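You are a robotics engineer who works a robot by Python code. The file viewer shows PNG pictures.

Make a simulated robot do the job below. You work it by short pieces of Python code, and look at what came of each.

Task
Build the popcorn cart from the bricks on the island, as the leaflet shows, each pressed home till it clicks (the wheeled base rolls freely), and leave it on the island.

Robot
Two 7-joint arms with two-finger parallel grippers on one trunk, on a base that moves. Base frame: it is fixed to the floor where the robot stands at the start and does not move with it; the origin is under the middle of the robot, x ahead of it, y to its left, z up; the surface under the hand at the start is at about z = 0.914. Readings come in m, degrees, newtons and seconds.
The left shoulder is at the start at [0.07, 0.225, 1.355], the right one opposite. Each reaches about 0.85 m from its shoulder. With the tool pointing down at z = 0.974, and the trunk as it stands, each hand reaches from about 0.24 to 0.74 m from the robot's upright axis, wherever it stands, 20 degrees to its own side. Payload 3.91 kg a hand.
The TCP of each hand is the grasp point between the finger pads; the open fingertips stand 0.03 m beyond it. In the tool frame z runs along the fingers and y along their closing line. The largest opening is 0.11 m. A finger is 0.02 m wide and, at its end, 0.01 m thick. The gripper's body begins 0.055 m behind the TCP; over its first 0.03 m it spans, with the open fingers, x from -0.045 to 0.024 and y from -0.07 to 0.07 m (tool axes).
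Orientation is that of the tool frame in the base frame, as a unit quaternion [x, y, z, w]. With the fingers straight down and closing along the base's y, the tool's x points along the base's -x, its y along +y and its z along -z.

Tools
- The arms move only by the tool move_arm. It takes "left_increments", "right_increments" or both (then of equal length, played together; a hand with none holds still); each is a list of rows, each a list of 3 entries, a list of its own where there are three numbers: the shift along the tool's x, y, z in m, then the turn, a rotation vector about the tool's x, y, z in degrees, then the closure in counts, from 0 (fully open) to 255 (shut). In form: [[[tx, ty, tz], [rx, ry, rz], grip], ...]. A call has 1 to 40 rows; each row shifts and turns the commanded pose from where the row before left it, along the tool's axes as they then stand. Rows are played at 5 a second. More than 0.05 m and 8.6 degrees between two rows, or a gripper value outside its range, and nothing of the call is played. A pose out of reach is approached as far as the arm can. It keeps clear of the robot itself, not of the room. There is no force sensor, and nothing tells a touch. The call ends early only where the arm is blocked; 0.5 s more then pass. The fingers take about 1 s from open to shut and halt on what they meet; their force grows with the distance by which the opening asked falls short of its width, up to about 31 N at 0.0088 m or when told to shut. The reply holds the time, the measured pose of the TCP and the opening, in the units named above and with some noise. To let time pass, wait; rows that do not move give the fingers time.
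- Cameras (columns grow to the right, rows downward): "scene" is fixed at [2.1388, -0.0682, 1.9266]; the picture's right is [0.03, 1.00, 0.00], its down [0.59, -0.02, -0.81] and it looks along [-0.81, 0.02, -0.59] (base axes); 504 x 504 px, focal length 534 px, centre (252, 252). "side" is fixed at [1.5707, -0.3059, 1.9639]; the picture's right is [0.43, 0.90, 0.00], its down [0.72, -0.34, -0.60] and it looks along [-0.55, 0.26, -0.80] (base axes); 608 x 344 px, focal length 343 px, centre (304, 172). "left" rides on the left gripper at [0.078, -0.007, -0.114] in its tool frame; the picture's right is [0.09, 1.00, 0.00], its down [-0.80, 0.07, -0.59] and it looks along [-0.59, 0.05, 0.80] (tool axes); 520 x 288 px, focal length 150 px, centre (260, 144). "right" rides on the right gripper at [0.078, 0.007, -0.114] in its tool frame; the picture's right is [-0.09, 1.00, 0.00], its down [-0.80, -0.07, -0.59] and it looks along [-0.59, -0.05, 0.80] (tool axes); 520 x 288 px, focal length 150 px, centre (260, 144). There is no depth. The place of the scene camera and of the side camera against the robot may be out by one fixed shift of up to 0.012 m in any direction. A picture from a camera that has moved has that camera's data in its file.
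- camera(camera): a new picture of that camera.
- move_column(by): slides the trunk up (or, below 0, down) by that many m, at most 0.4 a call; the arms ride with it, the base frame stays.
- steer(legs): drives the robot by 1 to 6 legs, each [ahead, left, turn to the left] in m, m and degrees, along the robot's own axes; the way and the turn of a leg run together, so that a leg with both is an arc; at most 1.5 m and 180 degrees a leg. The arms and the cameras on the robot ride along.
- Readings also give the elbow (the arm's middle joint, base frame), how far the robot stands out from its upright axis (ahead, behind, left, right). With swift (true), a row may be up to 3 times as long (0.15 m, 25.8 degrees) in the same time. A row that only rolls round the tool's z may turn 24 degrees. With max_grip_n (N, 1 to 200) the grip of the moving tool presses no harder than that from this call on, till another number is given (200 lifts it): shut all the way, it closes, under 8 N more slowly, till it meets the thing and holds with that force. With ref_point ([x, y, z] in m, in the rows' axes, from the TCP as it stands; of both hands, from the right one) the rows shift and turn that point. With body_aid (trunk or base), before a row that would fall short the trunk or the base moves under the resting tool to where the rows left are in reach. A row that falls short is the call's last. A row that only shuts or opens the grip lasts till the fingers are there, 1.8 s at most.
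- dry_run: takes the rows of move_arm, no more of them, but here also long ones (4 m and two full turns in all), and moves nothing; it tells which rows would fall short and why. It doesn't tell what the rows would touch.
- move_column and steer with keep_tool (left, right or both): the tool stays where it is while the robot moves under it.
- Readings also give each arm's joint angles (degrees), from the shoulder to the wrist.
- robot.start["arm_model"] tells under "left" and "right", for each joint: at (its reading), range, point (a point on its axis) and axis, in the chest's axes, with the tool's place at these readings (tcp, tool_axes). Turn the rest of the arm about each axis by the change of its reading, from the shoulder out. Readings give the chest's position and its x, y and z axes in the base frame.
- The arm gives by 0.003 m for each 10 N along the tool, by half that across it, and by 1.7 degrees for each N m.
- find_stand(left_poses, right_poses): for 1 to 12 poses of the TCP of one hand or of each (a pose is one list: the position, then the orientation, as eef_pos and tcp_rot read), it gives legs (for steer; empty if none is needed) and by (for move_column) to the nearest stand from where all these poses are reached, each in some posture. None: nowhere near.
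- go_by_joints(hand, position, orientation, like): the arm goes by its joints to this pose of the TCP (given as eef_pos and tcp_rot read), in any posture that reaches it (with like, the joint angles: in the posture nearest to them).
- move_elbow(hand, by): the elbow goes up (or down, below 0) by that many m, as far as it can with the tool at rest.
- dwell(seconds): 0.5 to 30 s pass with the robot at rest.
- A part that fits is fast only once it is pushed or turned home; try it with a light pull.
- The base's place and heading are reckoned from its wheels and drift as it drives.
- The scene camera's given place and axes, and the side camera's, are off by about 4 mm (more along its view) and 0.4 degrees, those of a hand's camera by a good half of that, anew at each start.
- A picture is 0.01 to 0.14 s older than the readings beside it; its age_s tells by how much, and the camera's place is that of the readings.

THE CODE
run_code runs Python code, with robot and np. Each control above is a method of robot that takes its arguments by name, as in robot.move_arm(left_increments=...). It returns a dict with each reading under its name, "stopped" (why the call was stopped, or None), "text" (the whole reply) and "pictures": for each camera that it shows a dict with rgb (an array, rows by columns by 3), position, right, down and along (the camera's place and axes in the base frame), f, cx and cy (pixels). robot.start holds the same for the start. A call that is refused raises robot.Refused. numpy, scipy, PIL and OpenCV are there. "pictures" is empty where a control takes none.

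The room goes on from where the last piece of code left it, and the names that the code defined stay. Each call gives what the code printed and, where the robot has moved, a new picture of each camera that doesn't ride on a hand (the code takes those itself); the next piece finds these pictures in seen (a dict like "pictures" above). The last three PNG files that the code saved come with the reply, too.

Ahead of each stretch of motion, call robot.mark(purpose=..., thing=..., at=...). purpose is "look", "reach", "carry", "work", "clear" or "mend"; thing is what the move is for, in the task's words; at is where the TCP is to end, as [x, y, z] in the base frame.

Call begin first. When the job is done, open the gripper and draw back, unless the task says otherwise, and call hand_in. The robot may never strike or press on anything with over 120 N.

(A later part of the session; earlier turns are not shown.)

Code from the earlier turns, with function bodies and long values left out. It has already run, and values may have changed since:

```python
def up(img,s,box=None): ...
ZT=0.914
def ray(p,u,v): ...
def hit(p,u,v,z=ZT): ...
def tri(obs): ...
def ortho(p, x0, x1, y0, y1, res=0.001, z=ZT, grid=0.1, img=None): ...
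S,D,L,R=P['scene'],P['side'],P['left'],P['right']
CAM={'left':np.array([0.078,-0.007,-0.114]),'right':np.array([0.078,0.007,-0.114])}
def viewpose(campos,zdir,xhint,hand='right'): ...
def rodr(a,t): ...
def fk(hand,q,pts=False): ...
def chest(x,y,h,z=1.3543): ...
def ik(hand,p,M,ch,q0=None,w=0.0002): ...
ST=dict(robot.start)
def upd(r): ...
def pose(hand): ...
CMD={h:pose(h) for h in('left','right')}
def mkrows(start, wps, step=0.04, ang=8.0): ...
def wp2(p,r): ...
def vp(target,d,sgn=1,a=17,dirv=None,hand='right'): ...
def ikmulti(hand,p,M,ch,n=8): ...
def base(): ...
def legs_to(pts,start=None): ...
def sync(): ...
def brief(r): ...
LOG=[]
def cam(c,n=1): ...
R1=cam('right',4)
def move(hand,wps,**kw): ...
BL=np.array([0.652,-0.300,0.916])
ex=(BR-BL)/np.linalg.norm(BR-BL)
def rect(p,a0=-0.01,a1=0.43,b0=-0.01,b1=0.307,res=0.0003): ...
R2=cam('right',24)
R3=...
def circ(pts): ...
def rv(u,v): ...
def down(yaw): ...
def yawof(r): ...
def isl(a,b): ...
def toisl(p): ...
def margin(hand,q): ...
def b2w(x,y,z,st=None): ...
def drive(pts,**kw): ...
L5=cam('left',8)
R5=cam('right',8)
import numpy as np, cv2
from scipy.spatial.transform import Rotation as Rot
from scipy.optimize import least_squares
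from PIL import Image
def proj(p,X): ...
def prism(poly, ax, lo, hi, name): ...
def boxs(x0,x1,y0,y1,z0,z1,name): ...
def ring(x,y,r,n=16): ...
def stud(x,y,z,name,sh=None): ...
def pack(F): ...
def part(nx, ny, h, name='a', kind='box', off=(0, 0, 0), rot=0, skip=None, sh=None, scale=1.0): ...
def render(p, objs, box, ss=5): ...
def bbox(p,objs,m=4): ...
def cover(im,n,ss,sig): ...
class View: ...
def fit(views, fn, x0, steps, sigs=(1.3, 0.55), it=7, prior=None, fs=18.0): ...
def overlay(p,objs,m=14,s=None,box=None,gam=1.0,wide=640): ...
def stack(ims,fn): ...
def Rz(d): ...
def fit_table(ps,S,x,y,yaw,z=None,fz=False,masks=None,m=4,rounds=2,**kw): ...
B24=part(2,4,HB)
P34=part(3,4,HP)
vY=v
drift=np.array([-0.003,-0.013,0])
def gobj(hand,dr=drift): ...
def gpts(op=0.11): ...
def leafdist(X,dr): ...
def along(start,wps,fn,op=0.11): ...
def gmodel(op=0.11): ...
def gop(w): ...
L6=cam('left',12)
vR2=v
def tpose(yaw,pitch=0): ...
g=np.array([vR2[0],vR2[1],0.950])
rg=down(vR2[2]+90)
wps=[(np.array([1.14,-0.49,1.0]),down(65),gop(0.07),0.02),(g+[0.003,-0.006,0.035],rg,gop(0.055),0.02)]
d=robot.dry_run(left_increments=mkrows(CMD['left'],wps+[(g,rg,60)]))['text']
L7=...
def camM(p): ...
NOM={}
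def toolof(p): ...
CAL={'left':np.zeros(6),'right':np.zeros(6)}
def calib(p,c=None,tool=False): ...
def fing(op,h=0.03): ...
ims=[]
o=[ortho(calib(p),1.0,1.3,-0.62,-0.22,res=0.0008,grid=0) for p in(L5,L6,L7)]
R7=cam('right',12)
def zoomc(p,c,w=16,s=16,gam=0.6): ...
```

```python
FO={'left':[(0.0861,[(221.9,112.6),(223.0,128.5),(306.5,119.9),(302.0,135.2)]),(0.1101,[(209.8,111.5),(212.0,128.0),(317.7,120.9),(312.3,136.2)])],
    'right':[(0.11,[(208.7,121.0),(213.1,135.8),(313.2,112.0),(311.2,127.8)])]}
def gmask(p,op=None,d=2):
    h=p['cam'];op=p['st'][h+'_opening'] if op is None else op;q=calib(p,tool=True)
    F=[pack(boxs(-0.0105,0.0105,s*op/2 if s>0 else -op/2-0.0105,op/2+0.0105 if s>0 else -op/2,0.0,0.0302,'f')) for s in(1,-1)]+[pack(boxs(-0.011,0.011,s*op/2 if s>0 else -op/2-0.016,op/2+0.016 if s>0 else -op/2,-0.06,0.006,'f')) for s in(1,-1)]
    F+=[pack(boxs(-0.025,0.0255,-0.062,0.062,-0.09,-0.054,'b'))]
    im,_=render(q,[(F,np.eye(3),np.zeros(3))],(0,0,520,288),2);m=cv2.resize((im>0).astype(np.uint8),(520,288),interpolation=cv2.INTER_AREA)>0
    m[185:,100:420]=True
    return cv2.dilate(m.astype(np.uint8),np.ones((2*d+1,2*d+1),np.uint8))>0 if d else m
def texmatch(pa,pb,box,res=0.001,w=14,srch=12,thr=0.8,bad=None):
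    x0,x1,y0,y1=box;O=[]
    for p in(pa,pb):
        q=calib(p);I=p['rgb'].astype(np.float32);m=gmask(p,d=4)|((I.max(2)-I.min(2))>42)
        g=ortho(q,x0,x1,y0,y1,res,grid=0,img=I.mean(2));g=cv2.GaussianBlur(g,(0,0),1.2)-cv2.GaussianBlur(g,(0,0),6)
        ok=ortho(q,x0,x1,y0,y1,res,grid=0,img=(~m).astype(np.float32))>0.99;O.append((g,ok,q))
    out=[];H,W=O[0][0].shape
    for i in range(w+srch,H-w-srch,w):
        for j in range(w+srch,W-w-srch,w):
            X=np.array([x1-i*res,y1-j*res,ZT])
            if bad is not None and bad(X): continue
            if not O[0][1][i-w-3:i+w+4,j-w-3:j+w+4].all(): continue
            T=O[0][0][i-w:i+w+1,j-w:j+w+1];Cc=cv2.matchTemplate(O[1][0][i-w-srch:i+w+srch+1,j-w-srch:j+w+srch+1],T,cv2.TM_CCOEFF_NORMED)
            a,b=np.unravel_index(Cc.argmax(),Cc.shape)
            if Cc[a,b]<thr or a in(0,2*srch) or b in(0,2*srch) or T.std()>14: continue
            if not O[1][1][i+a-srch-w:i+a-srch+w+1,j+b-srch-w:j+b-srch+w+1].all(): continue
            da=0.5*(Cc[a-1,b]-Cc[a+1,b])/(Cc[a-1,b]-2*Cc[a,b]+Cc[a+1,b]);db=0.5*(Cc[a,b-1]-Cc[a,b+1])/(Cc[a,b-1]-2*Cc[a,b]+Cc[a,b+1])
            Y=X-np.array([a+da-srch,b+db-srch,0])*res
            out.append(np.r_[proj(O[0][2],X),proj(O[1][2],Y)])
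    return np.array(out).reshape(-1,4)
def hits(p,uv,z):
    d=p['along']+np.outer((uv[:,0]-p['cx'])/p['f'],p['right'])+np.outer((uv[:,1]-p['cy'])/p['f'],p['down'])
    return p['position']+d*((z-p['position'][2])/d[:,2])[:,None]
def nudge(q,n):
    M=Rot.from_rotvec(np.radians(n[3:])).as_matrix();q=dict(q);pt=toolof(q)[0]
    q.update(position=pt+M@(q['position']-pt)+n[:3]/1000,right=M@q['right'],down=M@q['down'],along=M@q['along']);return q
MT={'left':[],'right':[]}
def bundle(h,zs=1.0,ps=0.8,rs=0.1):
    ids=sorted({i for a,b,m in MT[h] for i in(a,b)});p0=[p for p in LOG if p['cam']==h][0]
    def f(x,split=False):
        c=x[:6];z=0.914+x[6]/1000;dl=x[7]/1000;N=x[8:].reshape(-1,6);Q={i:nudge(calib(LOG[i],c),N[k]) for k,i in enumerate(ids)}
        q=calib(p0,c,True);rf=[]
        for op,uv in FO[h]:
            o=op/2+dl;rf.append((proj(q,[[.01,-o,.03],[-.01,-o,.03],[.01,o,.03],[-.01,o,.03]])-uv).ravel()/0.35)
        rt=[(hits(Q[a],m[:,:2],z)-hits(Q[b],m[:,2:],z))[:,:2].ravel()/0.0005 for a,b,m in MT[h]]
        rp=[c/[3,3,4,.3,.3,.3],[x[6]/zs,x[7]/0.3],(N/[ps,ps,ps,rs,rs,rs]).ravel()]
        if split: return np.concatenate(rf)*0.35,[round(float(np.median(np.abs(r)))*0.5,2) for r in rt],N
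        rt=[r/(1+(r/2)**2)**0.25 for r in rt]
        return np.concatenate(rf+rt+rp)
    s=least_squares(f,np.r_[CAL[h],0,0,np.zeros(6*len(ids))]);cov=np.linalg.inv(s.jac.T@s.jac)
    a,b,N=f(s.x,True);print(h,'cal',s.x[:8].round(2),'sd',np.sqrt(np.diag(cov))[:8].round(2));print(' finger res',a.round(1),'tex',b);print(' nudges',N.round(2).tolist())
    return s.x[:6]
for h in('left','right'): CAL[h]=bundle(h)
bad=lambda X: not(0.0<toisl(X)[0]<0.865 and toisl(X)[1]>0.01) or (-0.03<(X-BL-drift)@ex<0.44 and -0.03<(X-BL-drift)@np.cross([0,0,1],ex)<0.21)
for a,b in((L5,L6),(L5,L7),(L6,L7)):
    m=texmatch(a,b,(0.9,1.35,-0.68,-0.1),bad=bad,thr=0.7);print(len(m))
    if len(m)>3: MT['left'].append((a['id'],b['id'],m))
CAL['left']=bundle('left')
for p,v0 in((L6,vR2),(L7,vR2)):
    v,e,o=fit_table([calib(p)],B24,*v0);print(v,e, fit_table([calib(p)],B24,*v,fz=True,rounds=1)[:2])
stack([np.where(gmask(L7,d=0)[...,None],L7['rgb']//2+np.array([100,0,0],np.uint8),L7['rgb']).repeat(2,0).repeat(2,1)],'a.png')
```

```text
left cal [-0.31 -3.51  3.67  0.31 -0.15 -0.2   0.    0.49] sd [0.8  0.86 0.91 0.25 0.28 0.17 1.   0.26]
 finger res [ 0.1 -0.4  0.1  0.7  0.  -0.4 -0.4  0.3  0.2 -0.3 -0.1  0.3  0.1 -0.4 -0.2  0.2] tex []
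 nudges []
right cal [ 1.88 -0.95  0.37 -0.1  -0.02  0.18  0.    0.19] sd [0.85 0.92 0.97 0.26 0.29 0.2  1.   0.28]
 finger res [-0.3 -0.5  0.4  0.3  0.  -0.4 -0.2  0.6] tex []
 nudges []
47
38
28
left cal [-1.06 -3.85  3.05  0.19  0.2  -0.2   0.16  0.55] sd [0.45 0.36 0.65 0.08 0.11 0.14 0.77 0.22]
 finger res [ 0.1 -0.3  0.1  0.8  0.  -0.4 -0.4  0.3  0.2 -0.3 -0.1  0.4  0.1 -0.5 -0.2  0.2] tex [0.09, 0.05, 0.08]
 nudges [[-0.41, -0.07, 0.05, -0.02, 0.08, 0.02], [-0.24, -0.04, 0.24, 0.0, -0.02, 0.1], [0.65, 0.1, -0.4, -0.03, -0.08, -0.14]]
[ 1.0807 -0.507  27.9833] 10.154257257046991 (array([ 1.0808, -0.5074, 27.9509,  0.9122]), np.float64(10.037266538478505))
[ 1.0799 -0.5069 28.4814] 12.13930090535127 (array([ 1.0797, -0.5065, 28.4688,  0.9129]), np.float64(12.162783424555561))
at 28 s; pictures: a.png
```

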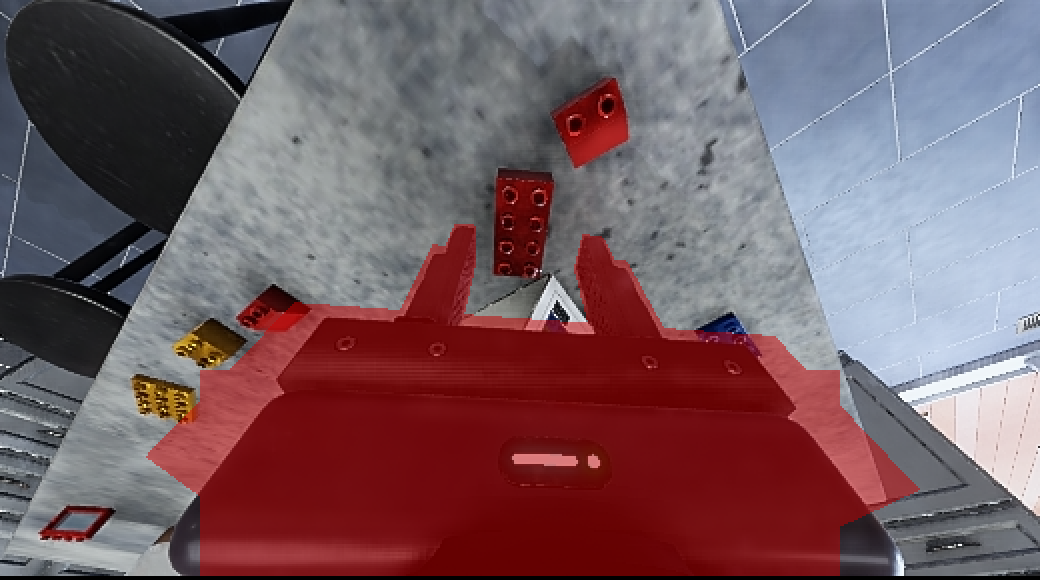

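```python
BODY={'left':[(140,163),(163,158.5),(375,171.5),(400,207),(455,275),(455,288),(82,288),(82,265),(130,190)],'right':[(163,166.5),(366,155),(382,165),(384,188),(435,252),(435,288),(98,288),(98,262),(137,193),(146,172)]}
def gmask(p,op=None,d=2):
    h=p['cam'];op=(p['st'][h+'_opening'] if op is None else op)+0.0008;q=calib(p,tool=True)
    F=[pack(boxs(-0.0102,0.0102,s*op/2 if s>0 else -op/2-0.010,op/2+0.010 if s>0 else -op/2,0.0,0.0302,'f')) for s in(1,-1)]+[pack(boxs(-0.0105,0.0105,s*op/2 if s>0 else -op/2-0.015,op/2+0.015 if s>0 else -op/2,-0.06,0.004,'f')) for s in(1,-1)]
    im,_=render(q,[(F,np.eye(3),np.zeros(3))],(0,0,520,288),2);m=(cv2.resize((im>0).astype(np.float32),(520,288),interpolation=cv2.INTER_AREA)>0.3).astype(np.uint8)
    cv2.fillPoly(m,[np.round(BODY[h]).astype(np.int32)],1)
    return cv2.dilate(m,np.ones((2*d+1,2*d+1),np.uint8))>0 if d else m>0
def tocmd(p,pos,r):
    # command that brings the tool from where picture p saw it to (pos,r)
    h=p['cam'];pt,Mt=toolof(p);pc,rc=CMD[h]
    return pc+(np.array(pos)-pt),r*Rot.from_matrix(Mt).inv()*rc
print(toolof(L7)[0],CMD['left'][0],np.degrees((Rot.from_matrix(toolof(L7)[1])*CMD['left'][1].inv()).as_rotvec()))
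pg,_=tocmd(L7,[1.0799,-0.5069,ZT+0.0365],down(118.3));rg=down(118.2);print(pg)
robot.mark(purpose='reach',thing='red 2x4 brick',at=[1.080,-0.507,0.9505])
move('left',[(pg+[0,0,0.016],rg,gop(0.052),0.012),(pg,rg,gop(0.048),0.008)])
L8=cam('left',12)
v,e,o=fit_table([calib(L8)],B24,1.08,-0.507,28.3,masks=[gmask(L8)]);print(v,e,v[:2]-toolof(L8)[0][:2],toolof(L8)[0]);stack([overlay(calib(L8),o)],'a.png')
```

```text
[ 1.0785 -0.5117  0.9879] [ 1.0817 -0.5098  0.985 ] [0.096  0.0789 0.291 ]
[ 1.0831 -0.505   0.9476]
left t 29.5 stopped None pos [ 1.0816 -0.5064  0.9491] err [-1.5 -1.4  1.5] rot err [-0.1   0.06 -0.21] open 0.0477 q [88.8, 42.4, -118.5, 114.0, -63.2, -12.5, 168.3]
[ 1.081  -0.5068 28.1352] 14.858120531875107 [-0.0013 -0.0009] [ 1.0822 -0.5059  0.9498]
at 30 s; pictures: scene, side, a.png
```

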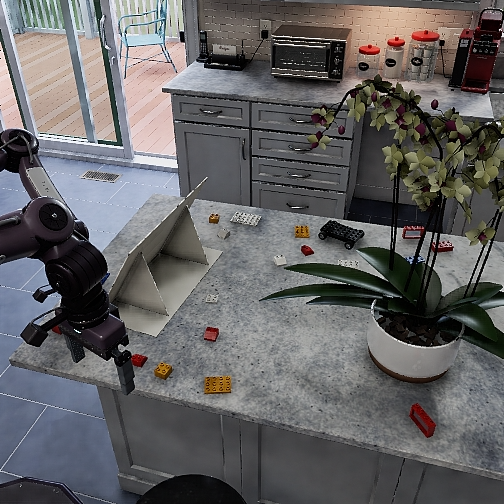

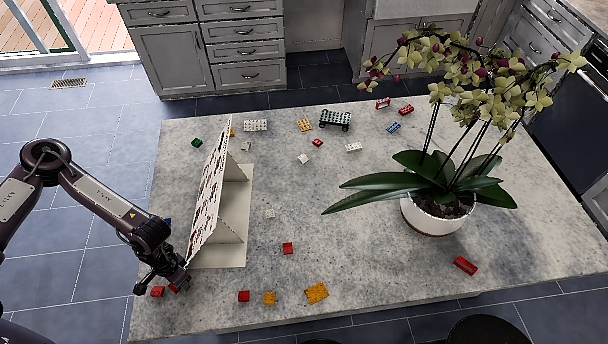

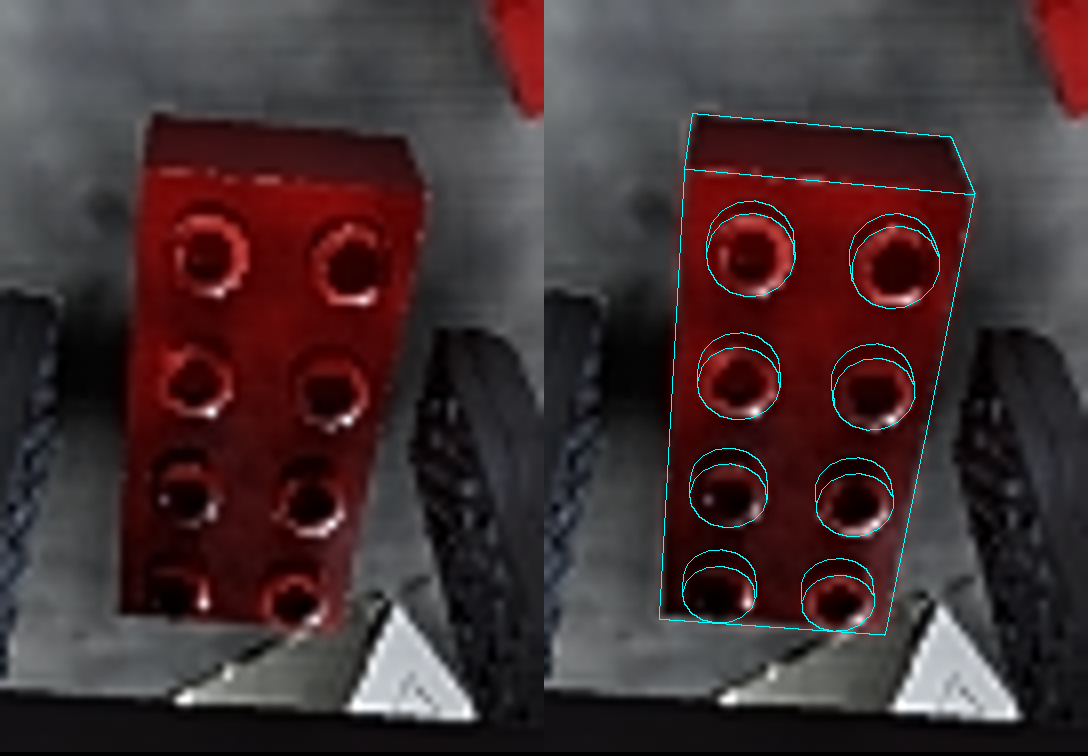

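```python
pg,rg=CMD['left']
p1=b2w(0.37,0.17,1.10);r1=down(base()[2]-15)
wps=[(pg+[0.004,-0.006,0.025],rg,255,0.0125),(p1,r1,255,0.04)]
print(along(CMD['left'],wps,lambda X:leafdist(X,drift),0.032))
move('left',[(pg,rg,255)])
L9=cam('left',12)
robot.mark(purpose='carry',thing='red 2x4 brick',at=p1.tolist())
move('left',wps)
L10=cam('left',16)
def inhand(M0,t0,v):
    return Rot.from_rotvec(np.radians(v[3:6])).as_matrix()@M0,t0+v[:3]/1000
FLIP=np.diag([-1.,1,-1])   # part frame (z up) in the tool frame for zero relative yaw
def fit_hand(p,S,yaw,t0,prior=(5,1,2,1,1,1),sigs=(1.3,0.55)):
    q=calib(p,tool=True);M0=FLIP@Rz(yaw);t0=np.array(t0,float)
    fn=lambda v,i=0:[(S,)+inhand(M0,t0,v)]
    v,e=fit([View(q,fn(np.zeros(6)),m=4,mask=gmask(p,d=1))],fn,np.zeros(6),[.4,.4,.6,.8,.8,.8],prior=prior,sigs=sigs)
    M,t=inhand(M0,t0,v);print('in hand t',(t*1000).round(2),'rot',v[3:].round(2),'rms',round(e,1));return M,t,overlay(q,fn(v))
a=fit_hand(L9,B24,-90,[0,0,0.036]);b=fit_hand(L10,B24,-90,[0,0,0.036]);stack([a[2],b[2]],'a.png')
```

```text
[np.float64(0.028), np.float64(0.042)]
left t 30.5 stopped None pos [ 1.0817 -0.5066  0.9494] err [-1.4 -1.6  1.8] rot err [ 0.31  0.08 -0.21] open 0.0308 q [88.8, 42.6, -118.5, 114.3, -63.0, -12.9, 168.3]
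left t 32.5 stopped None pos [ 1.0814 -0.5139  1.0994] err [-1.4 -2.3 -0.6] rot err [ 0.01 -0.16 -0.14] open 0.0305 q [115.3, 47.2, -116.1, 128.4, -74.0, 8.8, 153.6]
in hand t [-0.49  0.05 36.96] rot [ 0.25  0.37 -0.25] rms 15.5
in hand t [-0.86  0.02 37.68] rot [ 0.22  0.33 -0.08] rms 14.5
at 33 s; pictures: scene, side, a.png
```

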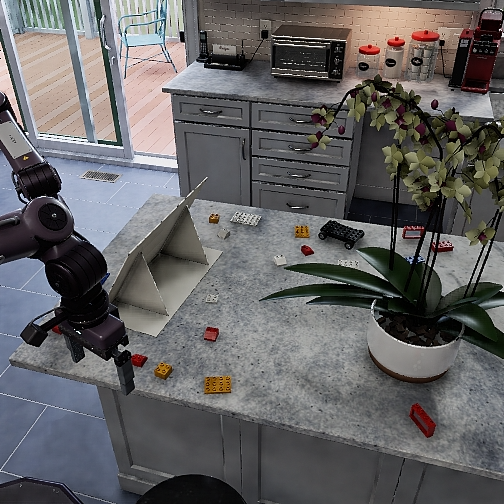

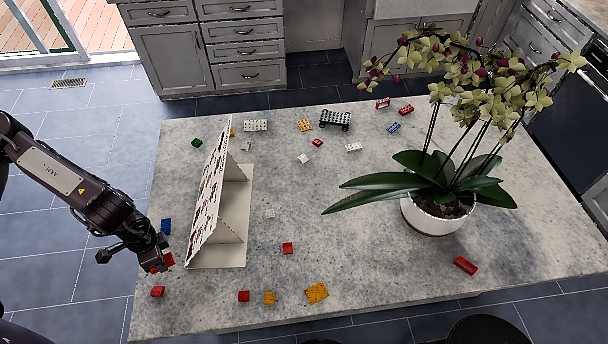

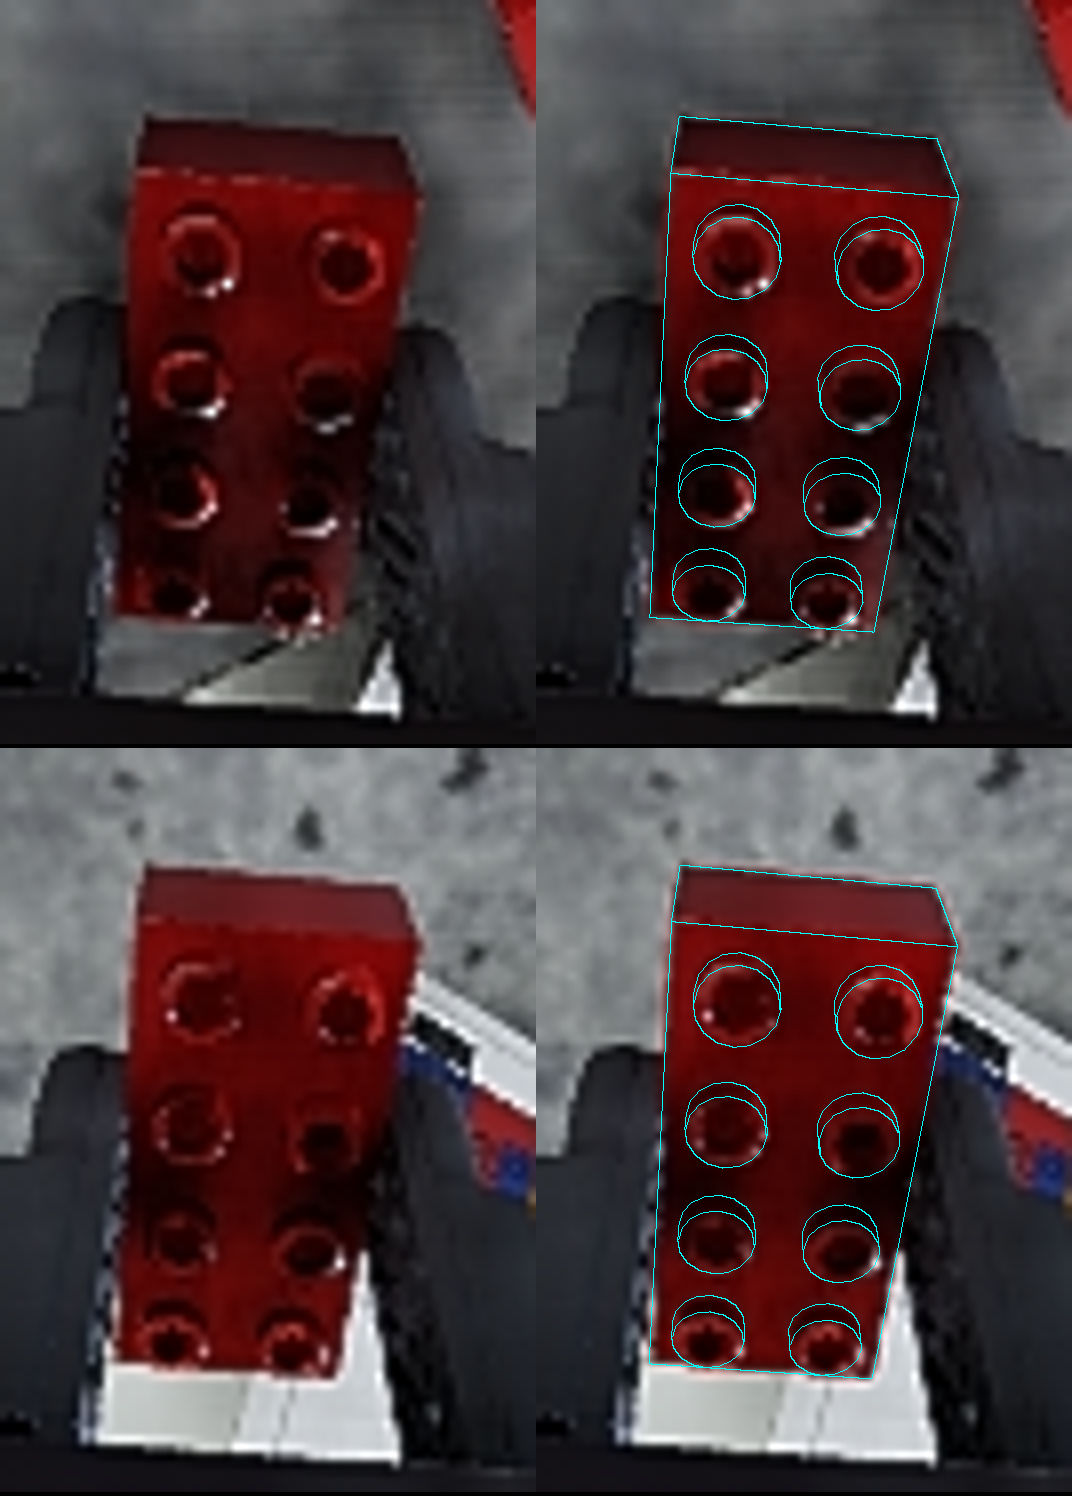

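```python
HELD={'left':dict(name='red 2x4 brick',S=B24,M=FLIP@Rz(-90),t=np.array([-0.0,0,0.036]))}
v,e,o=fit_table([calib(R7)],P34,*vY,masks=[gmask(R7)]);print(v,e);vY=v
p1=np.array([1.33,-0.21,1.13]);r1=down(175)
q=ik('right',p1,r1.as_matrix(),chest(*base()),[95,15,-120,70,-60,15,80]);print(q)
robot.mark(purpose='reach',thing='yellow 3x4 plate',at=[vY[0],vY[1],0.946])
try:
    rr=upd(robot.go_by_joints(hand='right',position=p1.tolist(),orientation=r1.as_quat().tolist(),like=q[0].tolist()));brief(rr);CMD['right']=(p1,r1)
    R8=cam('right',12);up(R8['rgb'],2.5).save('a.png')
except robot.Refused as ex_: print('refused',ex_)
```

```text
[  1.283   -0.1422 181.8479] 7.470096919889331
(array([ 111.7894,   21.9592, -120.7039,   75.5075,  -73.62  ,   25.1612,   75.3736]), np.float64(5.927354577620618e-10), np.float64(5.765503394381024e-07))
{'stopped': None, 'clock': 37.8, 'left_eef_pos': [1.0791, -0.5137, 1.0988], 'left_tcp_rot': [0.73, -0.684, 0.001, -0.001], 'left_opening': 0.0305, 'left_joint angles': [115.3, 47.5, -116.1, 128.8, -73.9, 8.6, 153.8], 'right_eef_pos': [1.3302, -0.2111, 1.1287], 'right_tcp_rot': [0.999, -0.044, -0.001, 0.0], 'right_opening': 0.11, 'right_joint angles': [110.5, 23.3, -117.5, 75.3, -76.0, 22.8, 74.0], 'robot x, y, heading': [1.3625, -0.8076, 108.7], 'chest position': [1.3599, -0.8026, 1.356]}
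at 38 s; pictures: scene, side, a.png
```

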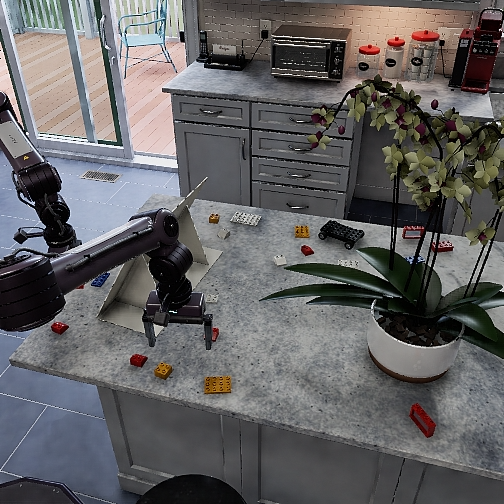

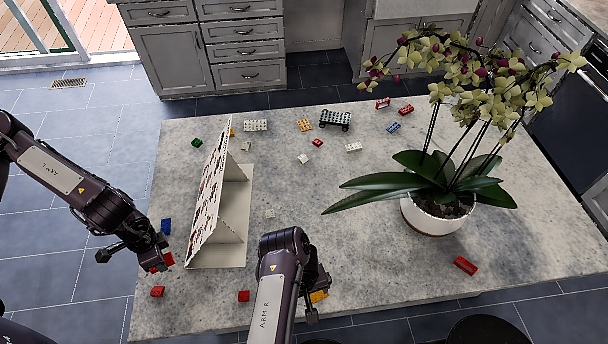

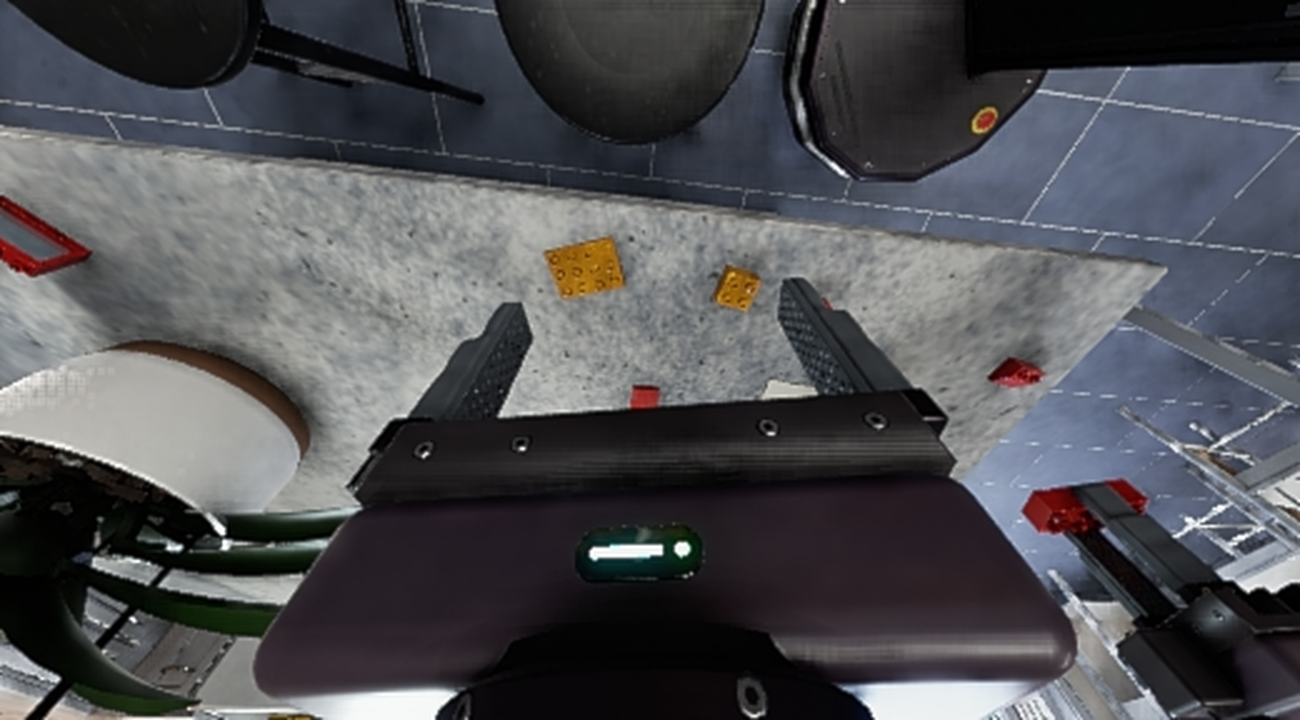

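```python
v,e,o=fit_table([calib(R8)],P34,*vY,masks=[gmask(R8)]);print(v,e);vY=v
g=np.array([vY[0],vY[1],ZT+0.0315]);rg=down(vY[2])
wps=[(g+[0.005,-0.005,0.065],rg,gop(0.09),0.035),(g+[0,0,0.022],rg,gop(0.084),0.015)]
d=robot.dry_run(right_increments=mkrows(CMD['right'],wps+[(g,rg,60)]))['text'];print(d)
if 'every row' in d:
    move('right',wps)
    R9=cam('right',12);up(R9['rgb'],2.5).save('a.png')
    for a,b in((R7,R8),(R8,R9),(R7,R9)):
        m=texmatch(a,b,(1.0,1.5,-0.68,0.25),bad=bad,thr=0.7);print(len(m))
        if len(m)>3: MT['right'].append((a['id'],b['id'],m))
    CAL['right']=bundle('right')
    v,e,o=fit_table([calib(R9)],P34,*vY,masks=[gmask(R9)]);print(v,e,toolof(R9)[0]);stack([overlay(calib(R9),o)],'b.png')
    print(fit_table([calib(R9)],P34,*v,masks=[gmask(R9)],fz=True,rounds=1)[:2])
```

```text
[  1.2831  -0.1415 182.0576] 8.511213314641248
every row is in reach
right t 40.6 stopped None pos [ 1.2829 -0.1418  0.9661] err [-0.2 -0.3 -1.4] rot err [-0.   -0.   -0.22] open 0.0838 q [85.4, -3.8, -137.3, 25.1, -60.3, 38.7, 58.3]
95
197
43
right cal [ 1.97 -0.65 -0.67 -0.04  0.11  0.23 -1.22  0.42] sd [0.48 0.36 0.75 0.08 0.09 0.14 0.79 0.26]
 finger res [-0.2 -0.5  0.5  0.2 -0.1 -0.4 -0.2  0.5] tex [0.14, 0.09, 0.16]
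 nudges [[-0.18, 0.21, -0.39, 0.03, -0.03, -0.05], [0.35, -0.07, -0.16, -0.09, -0.04, 0.02], [-0.17, -0.14, 1.33, 0.05, 0.05, 0.03]]
[  1.2845  -0.1406 181.8965] 13.217562059349127 [ 1.2836 -0.1414  0.966 ]
(array([  1.2826,  -0.1405, 181.7598,   0.9099]), np.float64(12.140775959690032))
at 41 s; pictures: scene, side, a.png, b.png
```

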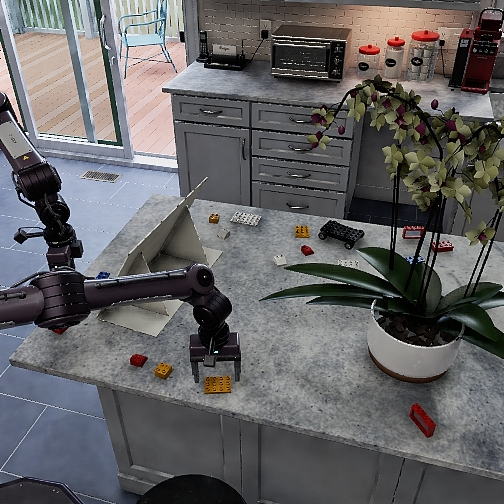

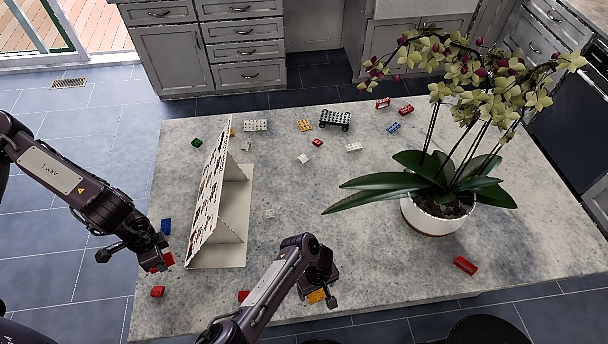

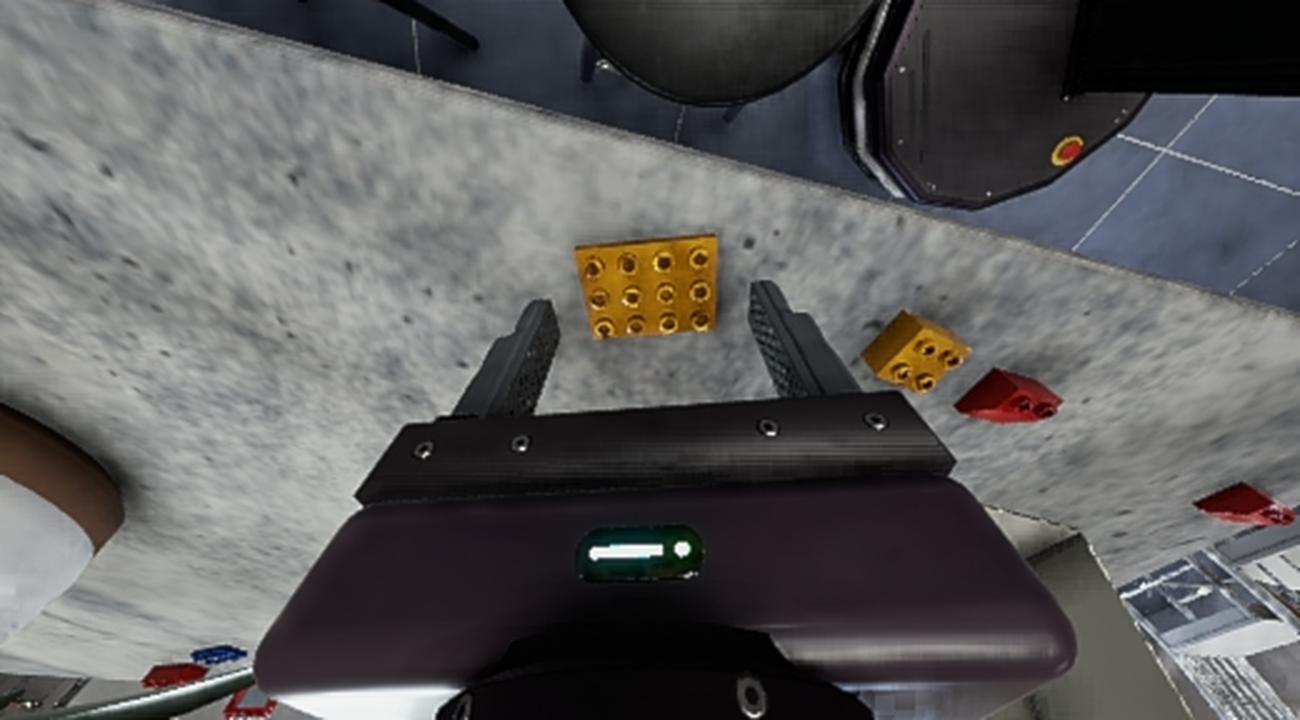

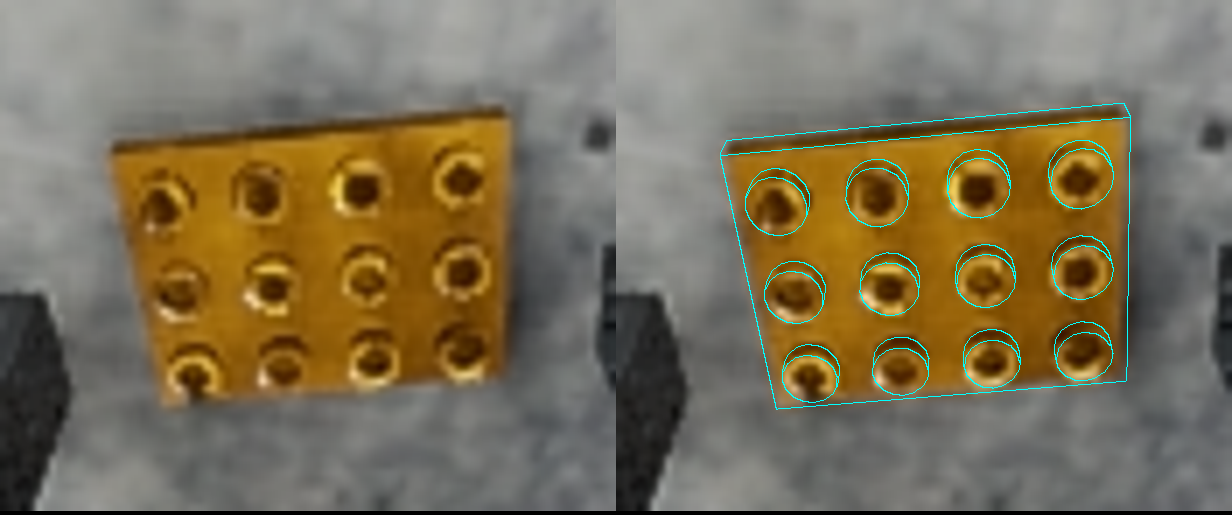

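```python
def texpose(pa,pb,box,ha=0.0,bad=None,**kw):
    # pose of picture pb relative to pa from the stone's pattern; ha: table z in pa's frame minus ZT
    m=texmatch(pa,pb,box,bad=bad,thr=0.7,**kw);Xa=hits(calib(pa),m[:,:2],ZT+ha);qb=calib(pb)
    s=least_squares(lambda n:np.r_[(hits(nudge(qb,n),m[:,2:],ZT+ha)-Xa)[:,:2].ravel()/0.0003,n/[3,3,3,.4,.4,.4]],np.zeros(6),loss='soft_l1')
    return s.x,len(m),np.median(np.abs(s.fun[:-6]))*0.3
pt=toolof(R9)[0]
pg=CMD['right'][0]+np.array([1.2833-pt[0],-0.1405-pt[1],-0.0230]);rg=down(182.0)
d=robot.dry_run(right_increments=mkrows(CMD['right'],[(pg,rg,60)]))['text'];print(d)
move('right',[(pg+[0,0,0.006],rg,gop(0.08),0.009),(pg,rg,gop(0.08),0.004)])
R10=cam('right',12)
n,k,e=texpose(R9,R10,(1.1,1.45,-0.45,0.15),ha=-0.0025,bad=bad);print(n,k,e,'tips over table',(toolof(R10)[0][2]+n[2]/1000-0.03-(ZT-0.0025))*1000,ST['chest position'])
v,e,o=fit_table([calib(R10)],P34,*vY,masks=[gmask(R10)],fz=True);print(v,e,toolof(R10)[0]);stack([overlay(calib(R10),o,m=20)],'b.png')
```

```text
every row is in reach
right t 41.9 stopped None pos [ 1.2827 -0.1406  0.945 ] err [-0.1 -0.1  0.5] rot err [-0.23 -0.12 -0.17] open 0.0798 q [80.9, -7.2, -145.3, 18.3, -55.2, 45.3, 61.8]
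[ 0.2058  0.9599 -1.3288 -0.0127 -0.0659 -0.0207] 144 0.04756470951459979 tips over table 2.1343158913622595 [1.3592, -0.8046, 1.3523]
[  1.2822  -0.1413 181.8934   0.9111] 13.62252489538413 [ 1.2834 -0.141   0.945 ]
at 42 s; pictures: scene, side, b.png
```

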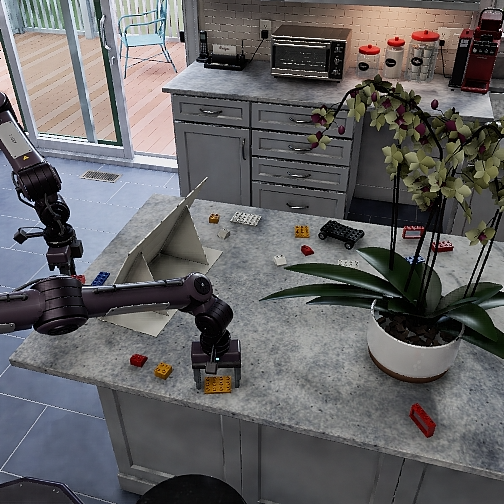

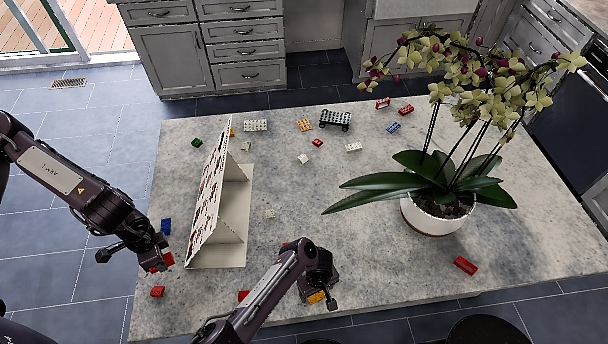

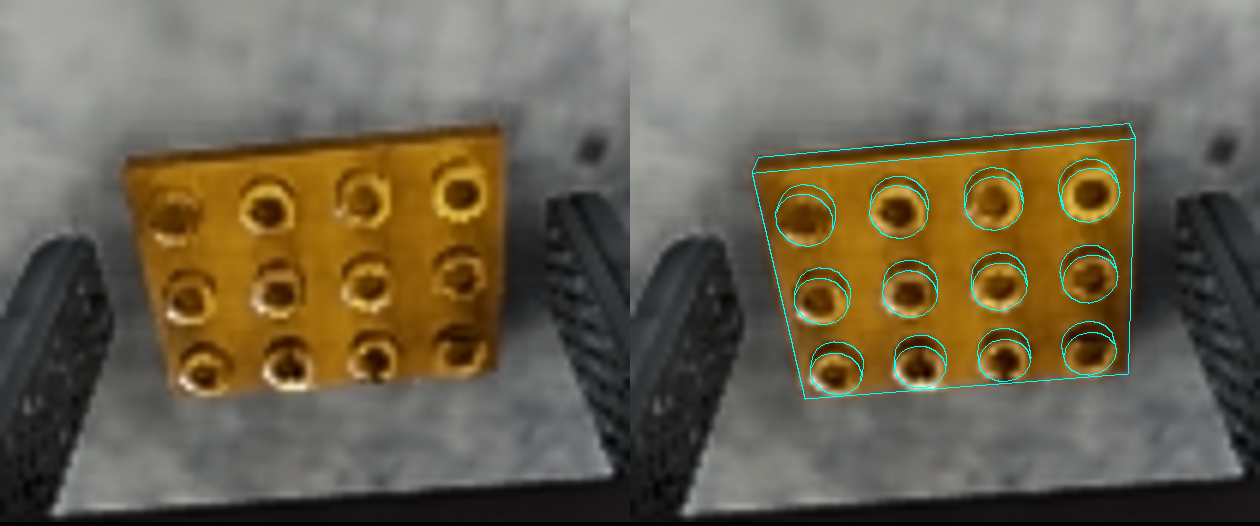

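```python
pg=CMD['right'][0]+[0,0,-0.0011]
move('right',[(pg,rg,gop(0.07)),(pg,rg,255)])
R11=cam('right',12)
n,k,e=texpose(R9,R11,(1.1,1.45,-0.45,0.15),ha=-0.0025,bad=bad);hR=(toolof(R11)[0][2]+n[2]/1000-(ZT-0.0025));print(n,k,e,'tcp over table',hR*1000)
a=fit_hand(R11,P34,0,[0,0,hR])
if 0.060<ST['right_opening']<0.065:
    p1=b2w(0.39,-0.17,1.10);r1=down(base()[2]+70)
    robot.mark(purpose='carry',thing='yellow 3x4 plate',at=p1.tolist())
    move('right',[(pg+[0,-0.005,0.03],rg,255,0.015),(p1,r1,255,0.045)])
    R12=cam('right',16);b=fit_hand(R12,P34,0,[0,0,hR]);stack([a[2],b[2]],'a.png')
```

```text
right t 43.2 stopped None pos [ 1.282  -0.1409  0.943 ] err [-0.8 -0.4 -0.4] rot err [-0.   -0.    0.06] open 0.063 q [81.3, -6.6, -145.0, 19.9, -54.3, 44.4, 62.7]
[ 0.4945 -0.7546 -0.4035 -0.0126 -0.0442 -0.0458] 144 0.042803931890614266 tcp over table 31.450270282408653
in hand t [-0.77 -0.13 32.64] rot [-0.52  0.2  -0.29] rms 14.0
right t 46.5 stopped None pos [ 1.3984 -0.3838  1.1007] err [-0.1 -0.1  0.7] rot err [-0.23 -0.11 -0.19] open 0.063 q [117.5, 44.1, -119.1, 124.1, -71.7, 11.0, 96.8]
in hand t [-0.49 -0.01 32.55] rot [-1.13  1.45 -0.5 ] rms 14.4
at 47 s; pictures: scene, side, a.png
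```

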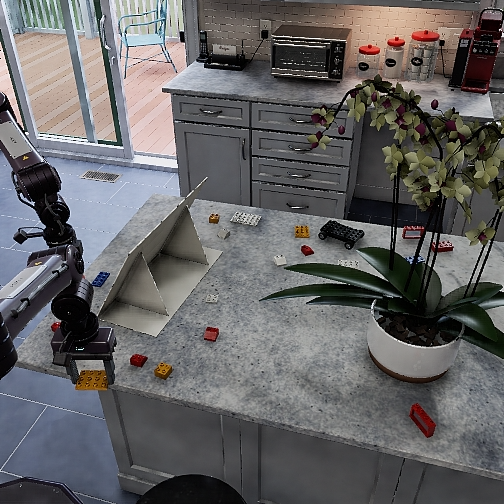

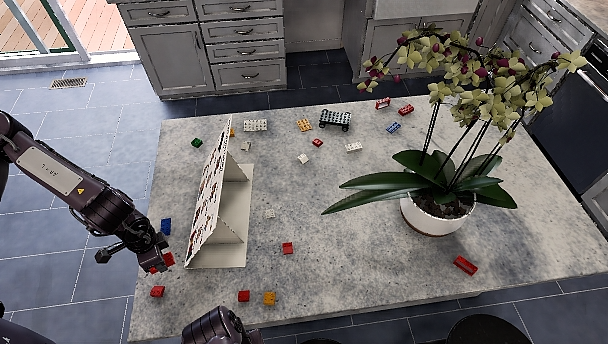

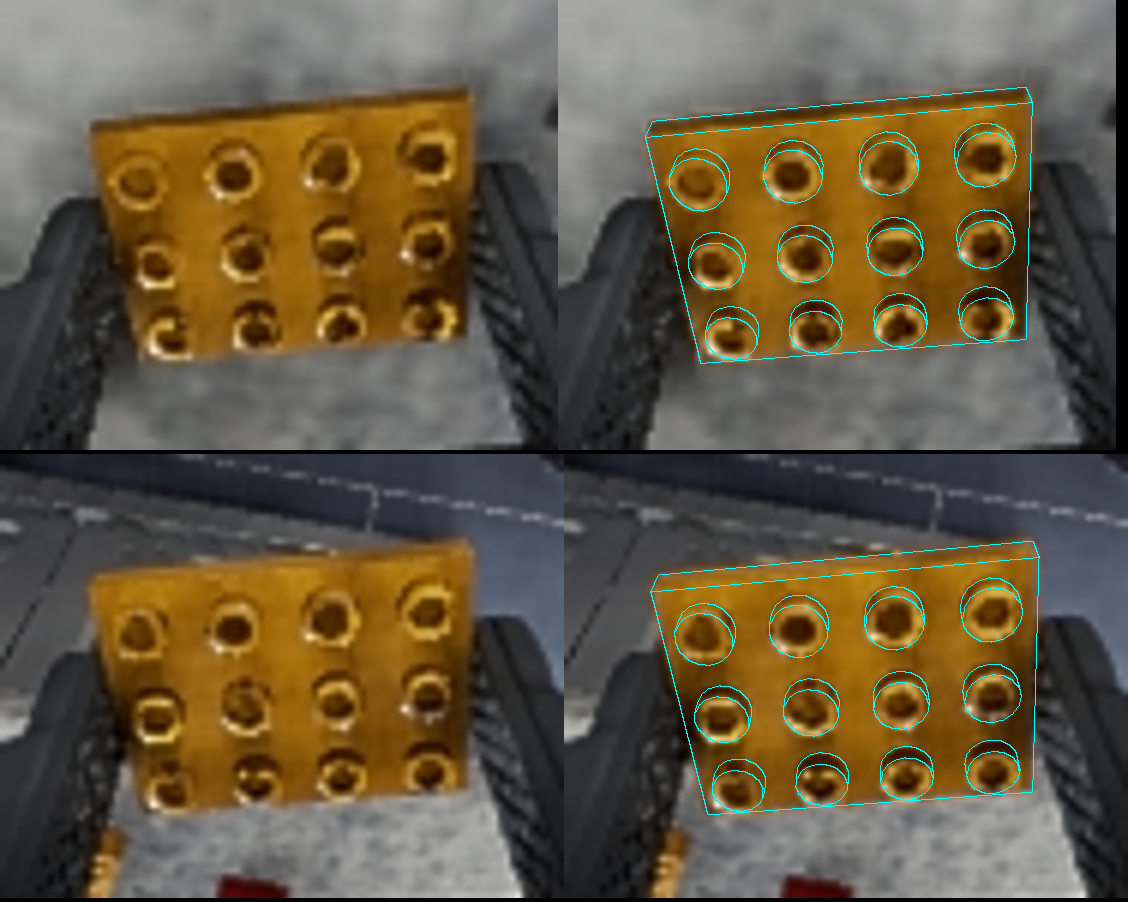

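```python
HELD['right']=dict(name='yellow 3x4 plate',S=P34,M=FLIP,t=np.array([-0.0003,0,hR]))
def simdrive(pts,dr=np.zeros(3)):
    b0=base();c=b0.copy();out=[];G=[]
    for h in('left','right'):
        p,r=pose(h);X=r.apply(np.vstack([gpts(ST[h+'_opening']),[[0.035,0,0.04],[-0.035,0,0.04]]]))+p;G.append((X-[b0[0],b0[1],0])@Rz(b0[2]))
    G=np.vstack(G)
    for lg in legs_to(pts):
        m=[9,9,9,9]
        for k in range(30):
            c[2]+=lg[2]/60;c[:2]+=(Rz(c[2])@[lg[0],lg[1],0])[:2]/30;c[2]+=lg[2]/60
            X=G@Rz(c[2]).T+[c[0],c[1],0];ab=toisl(c[:2]-dr[:2])
            m[0]=min(m[0],leafdist(X,dr));m[1]=min(m[1],np.linalg.norm(ab-np.clip(ab,[0,0],[0.885,1.56])));m[2]=min(m[2],np.linalg.norm(ab-np.clip(ab,[0.0,0.04],[0.73,1.52]))-0.265)
            m[3]=min(m[3],min(np.linalg.norm(c[:2]-dr[:2]-s) for s in LEGS)-0.265-0.02)
        out.append(np.round(m,3))
    print('leaflet, counter-to-axis, cabinet-to-base, stool legs-to-base');print(np.array(out))
LEGS=[np.array(s)+[0.003,0.012] for s in[(1.62,-0.4385),(1.72,-0.09),(1.375,0.01),(1.275,-0.34),(1.7845,0.139),(1.45,0.238),(1.885,0.469),(1.55,0.58)]]
NST=(*isl(-0.345,0.74),-17.5);print(NST)
pts=[(1.05,-1.06,85),(0.30,-0.87,60),(-0.04,-0.45,20),NST]
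simdrive(pts,drift)
```

```text
(np.float64(0.22787000000000004), np.float64(0.4094599999999999), -17.5)
leaflet, counter-to-axis, cabinet-to-base, stool legs-to-base
[[0.068 0.226 0.119 0.178]
 [0.215 0.409 0.201 0.476]
 [0.282 0.355 0.119 0.834]
 [0.223 0.346 0.081 0.93 ]]
at 47 s; pictures: none, as the robot has not moved
```

```python
robot.mark(purpose='carry',thing='red 2x4 brick and yellow 3x4 plate',at=[0.66,0.27,1.1])
rr=drive(pts[:3])
if not rr['stopped']:
    simdrive([NST]);rr=drive([NST])
L13=cam('left',12);R13=cam('right',12)
up(L13['rgb'],2.5).save('a.png');up(R13['rgb'],2.5).save('b.png')
```

```text
{'stopped': None, 'clock': 56.4, 'left_eef_pos': [0.2536, -0.142, 1.1006], 'left_tcp_rot': [-0.039, 0.999, -0.001, 0.0], 'left_opening': 0.0305, 'left_joint angles': [115.5, 47.5, -116.0, 128.7, -74.1, 8.9, 153.7], 'right_eef_pos': [0.3882, -0.4592, 1.1004], 'right_tcp_rot': [-0.704, 0.711, 0.0, -0.002], 'right_opening': 0.063, 'right_joint angles': [117.5, 44.2, -119.2, 124.2, -71.6, 10.9, 96.7], 'robot x, y, heading': [-0.0403, -0.4265, 19.3], 'chest position': [-0.0348, -0.4255, 1.353]}
leaflet, counter-to-axis, cabinet-to-base, stool legs-to-base
[[0.218 0.345 0.08  0.929]]
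{'stopped': None, 'clock': 61.5, 'left_eef_pos': [0.6234, 0.4998, 1.1009], 'left_tcp_rot': [0.273, 0.962, 0.0, 0.0], 'left_opening': 0.0305, 'left_joint angles': [115.5, 47.5, -116.0, 128.7, -74.1, 8.9, 153.7], 'right_eef_pos': [0.5429, 0.1654, 1.1007], 'right_tcp_rot': [-0.448, 0.894, 0.002, -0.001], 'right_opening': 0.063, 'right_joint angles': [117.5, 44.2, -119.2, 124.2, -71.6, 10.9, 96.7], 'robot x, y, heading': [0.2185, 0.4429, -17.0], 'chest position': [0.223, 0.4406, 1.3539]}
at 62 s; pictures: scene, side, a.png, b.png
```

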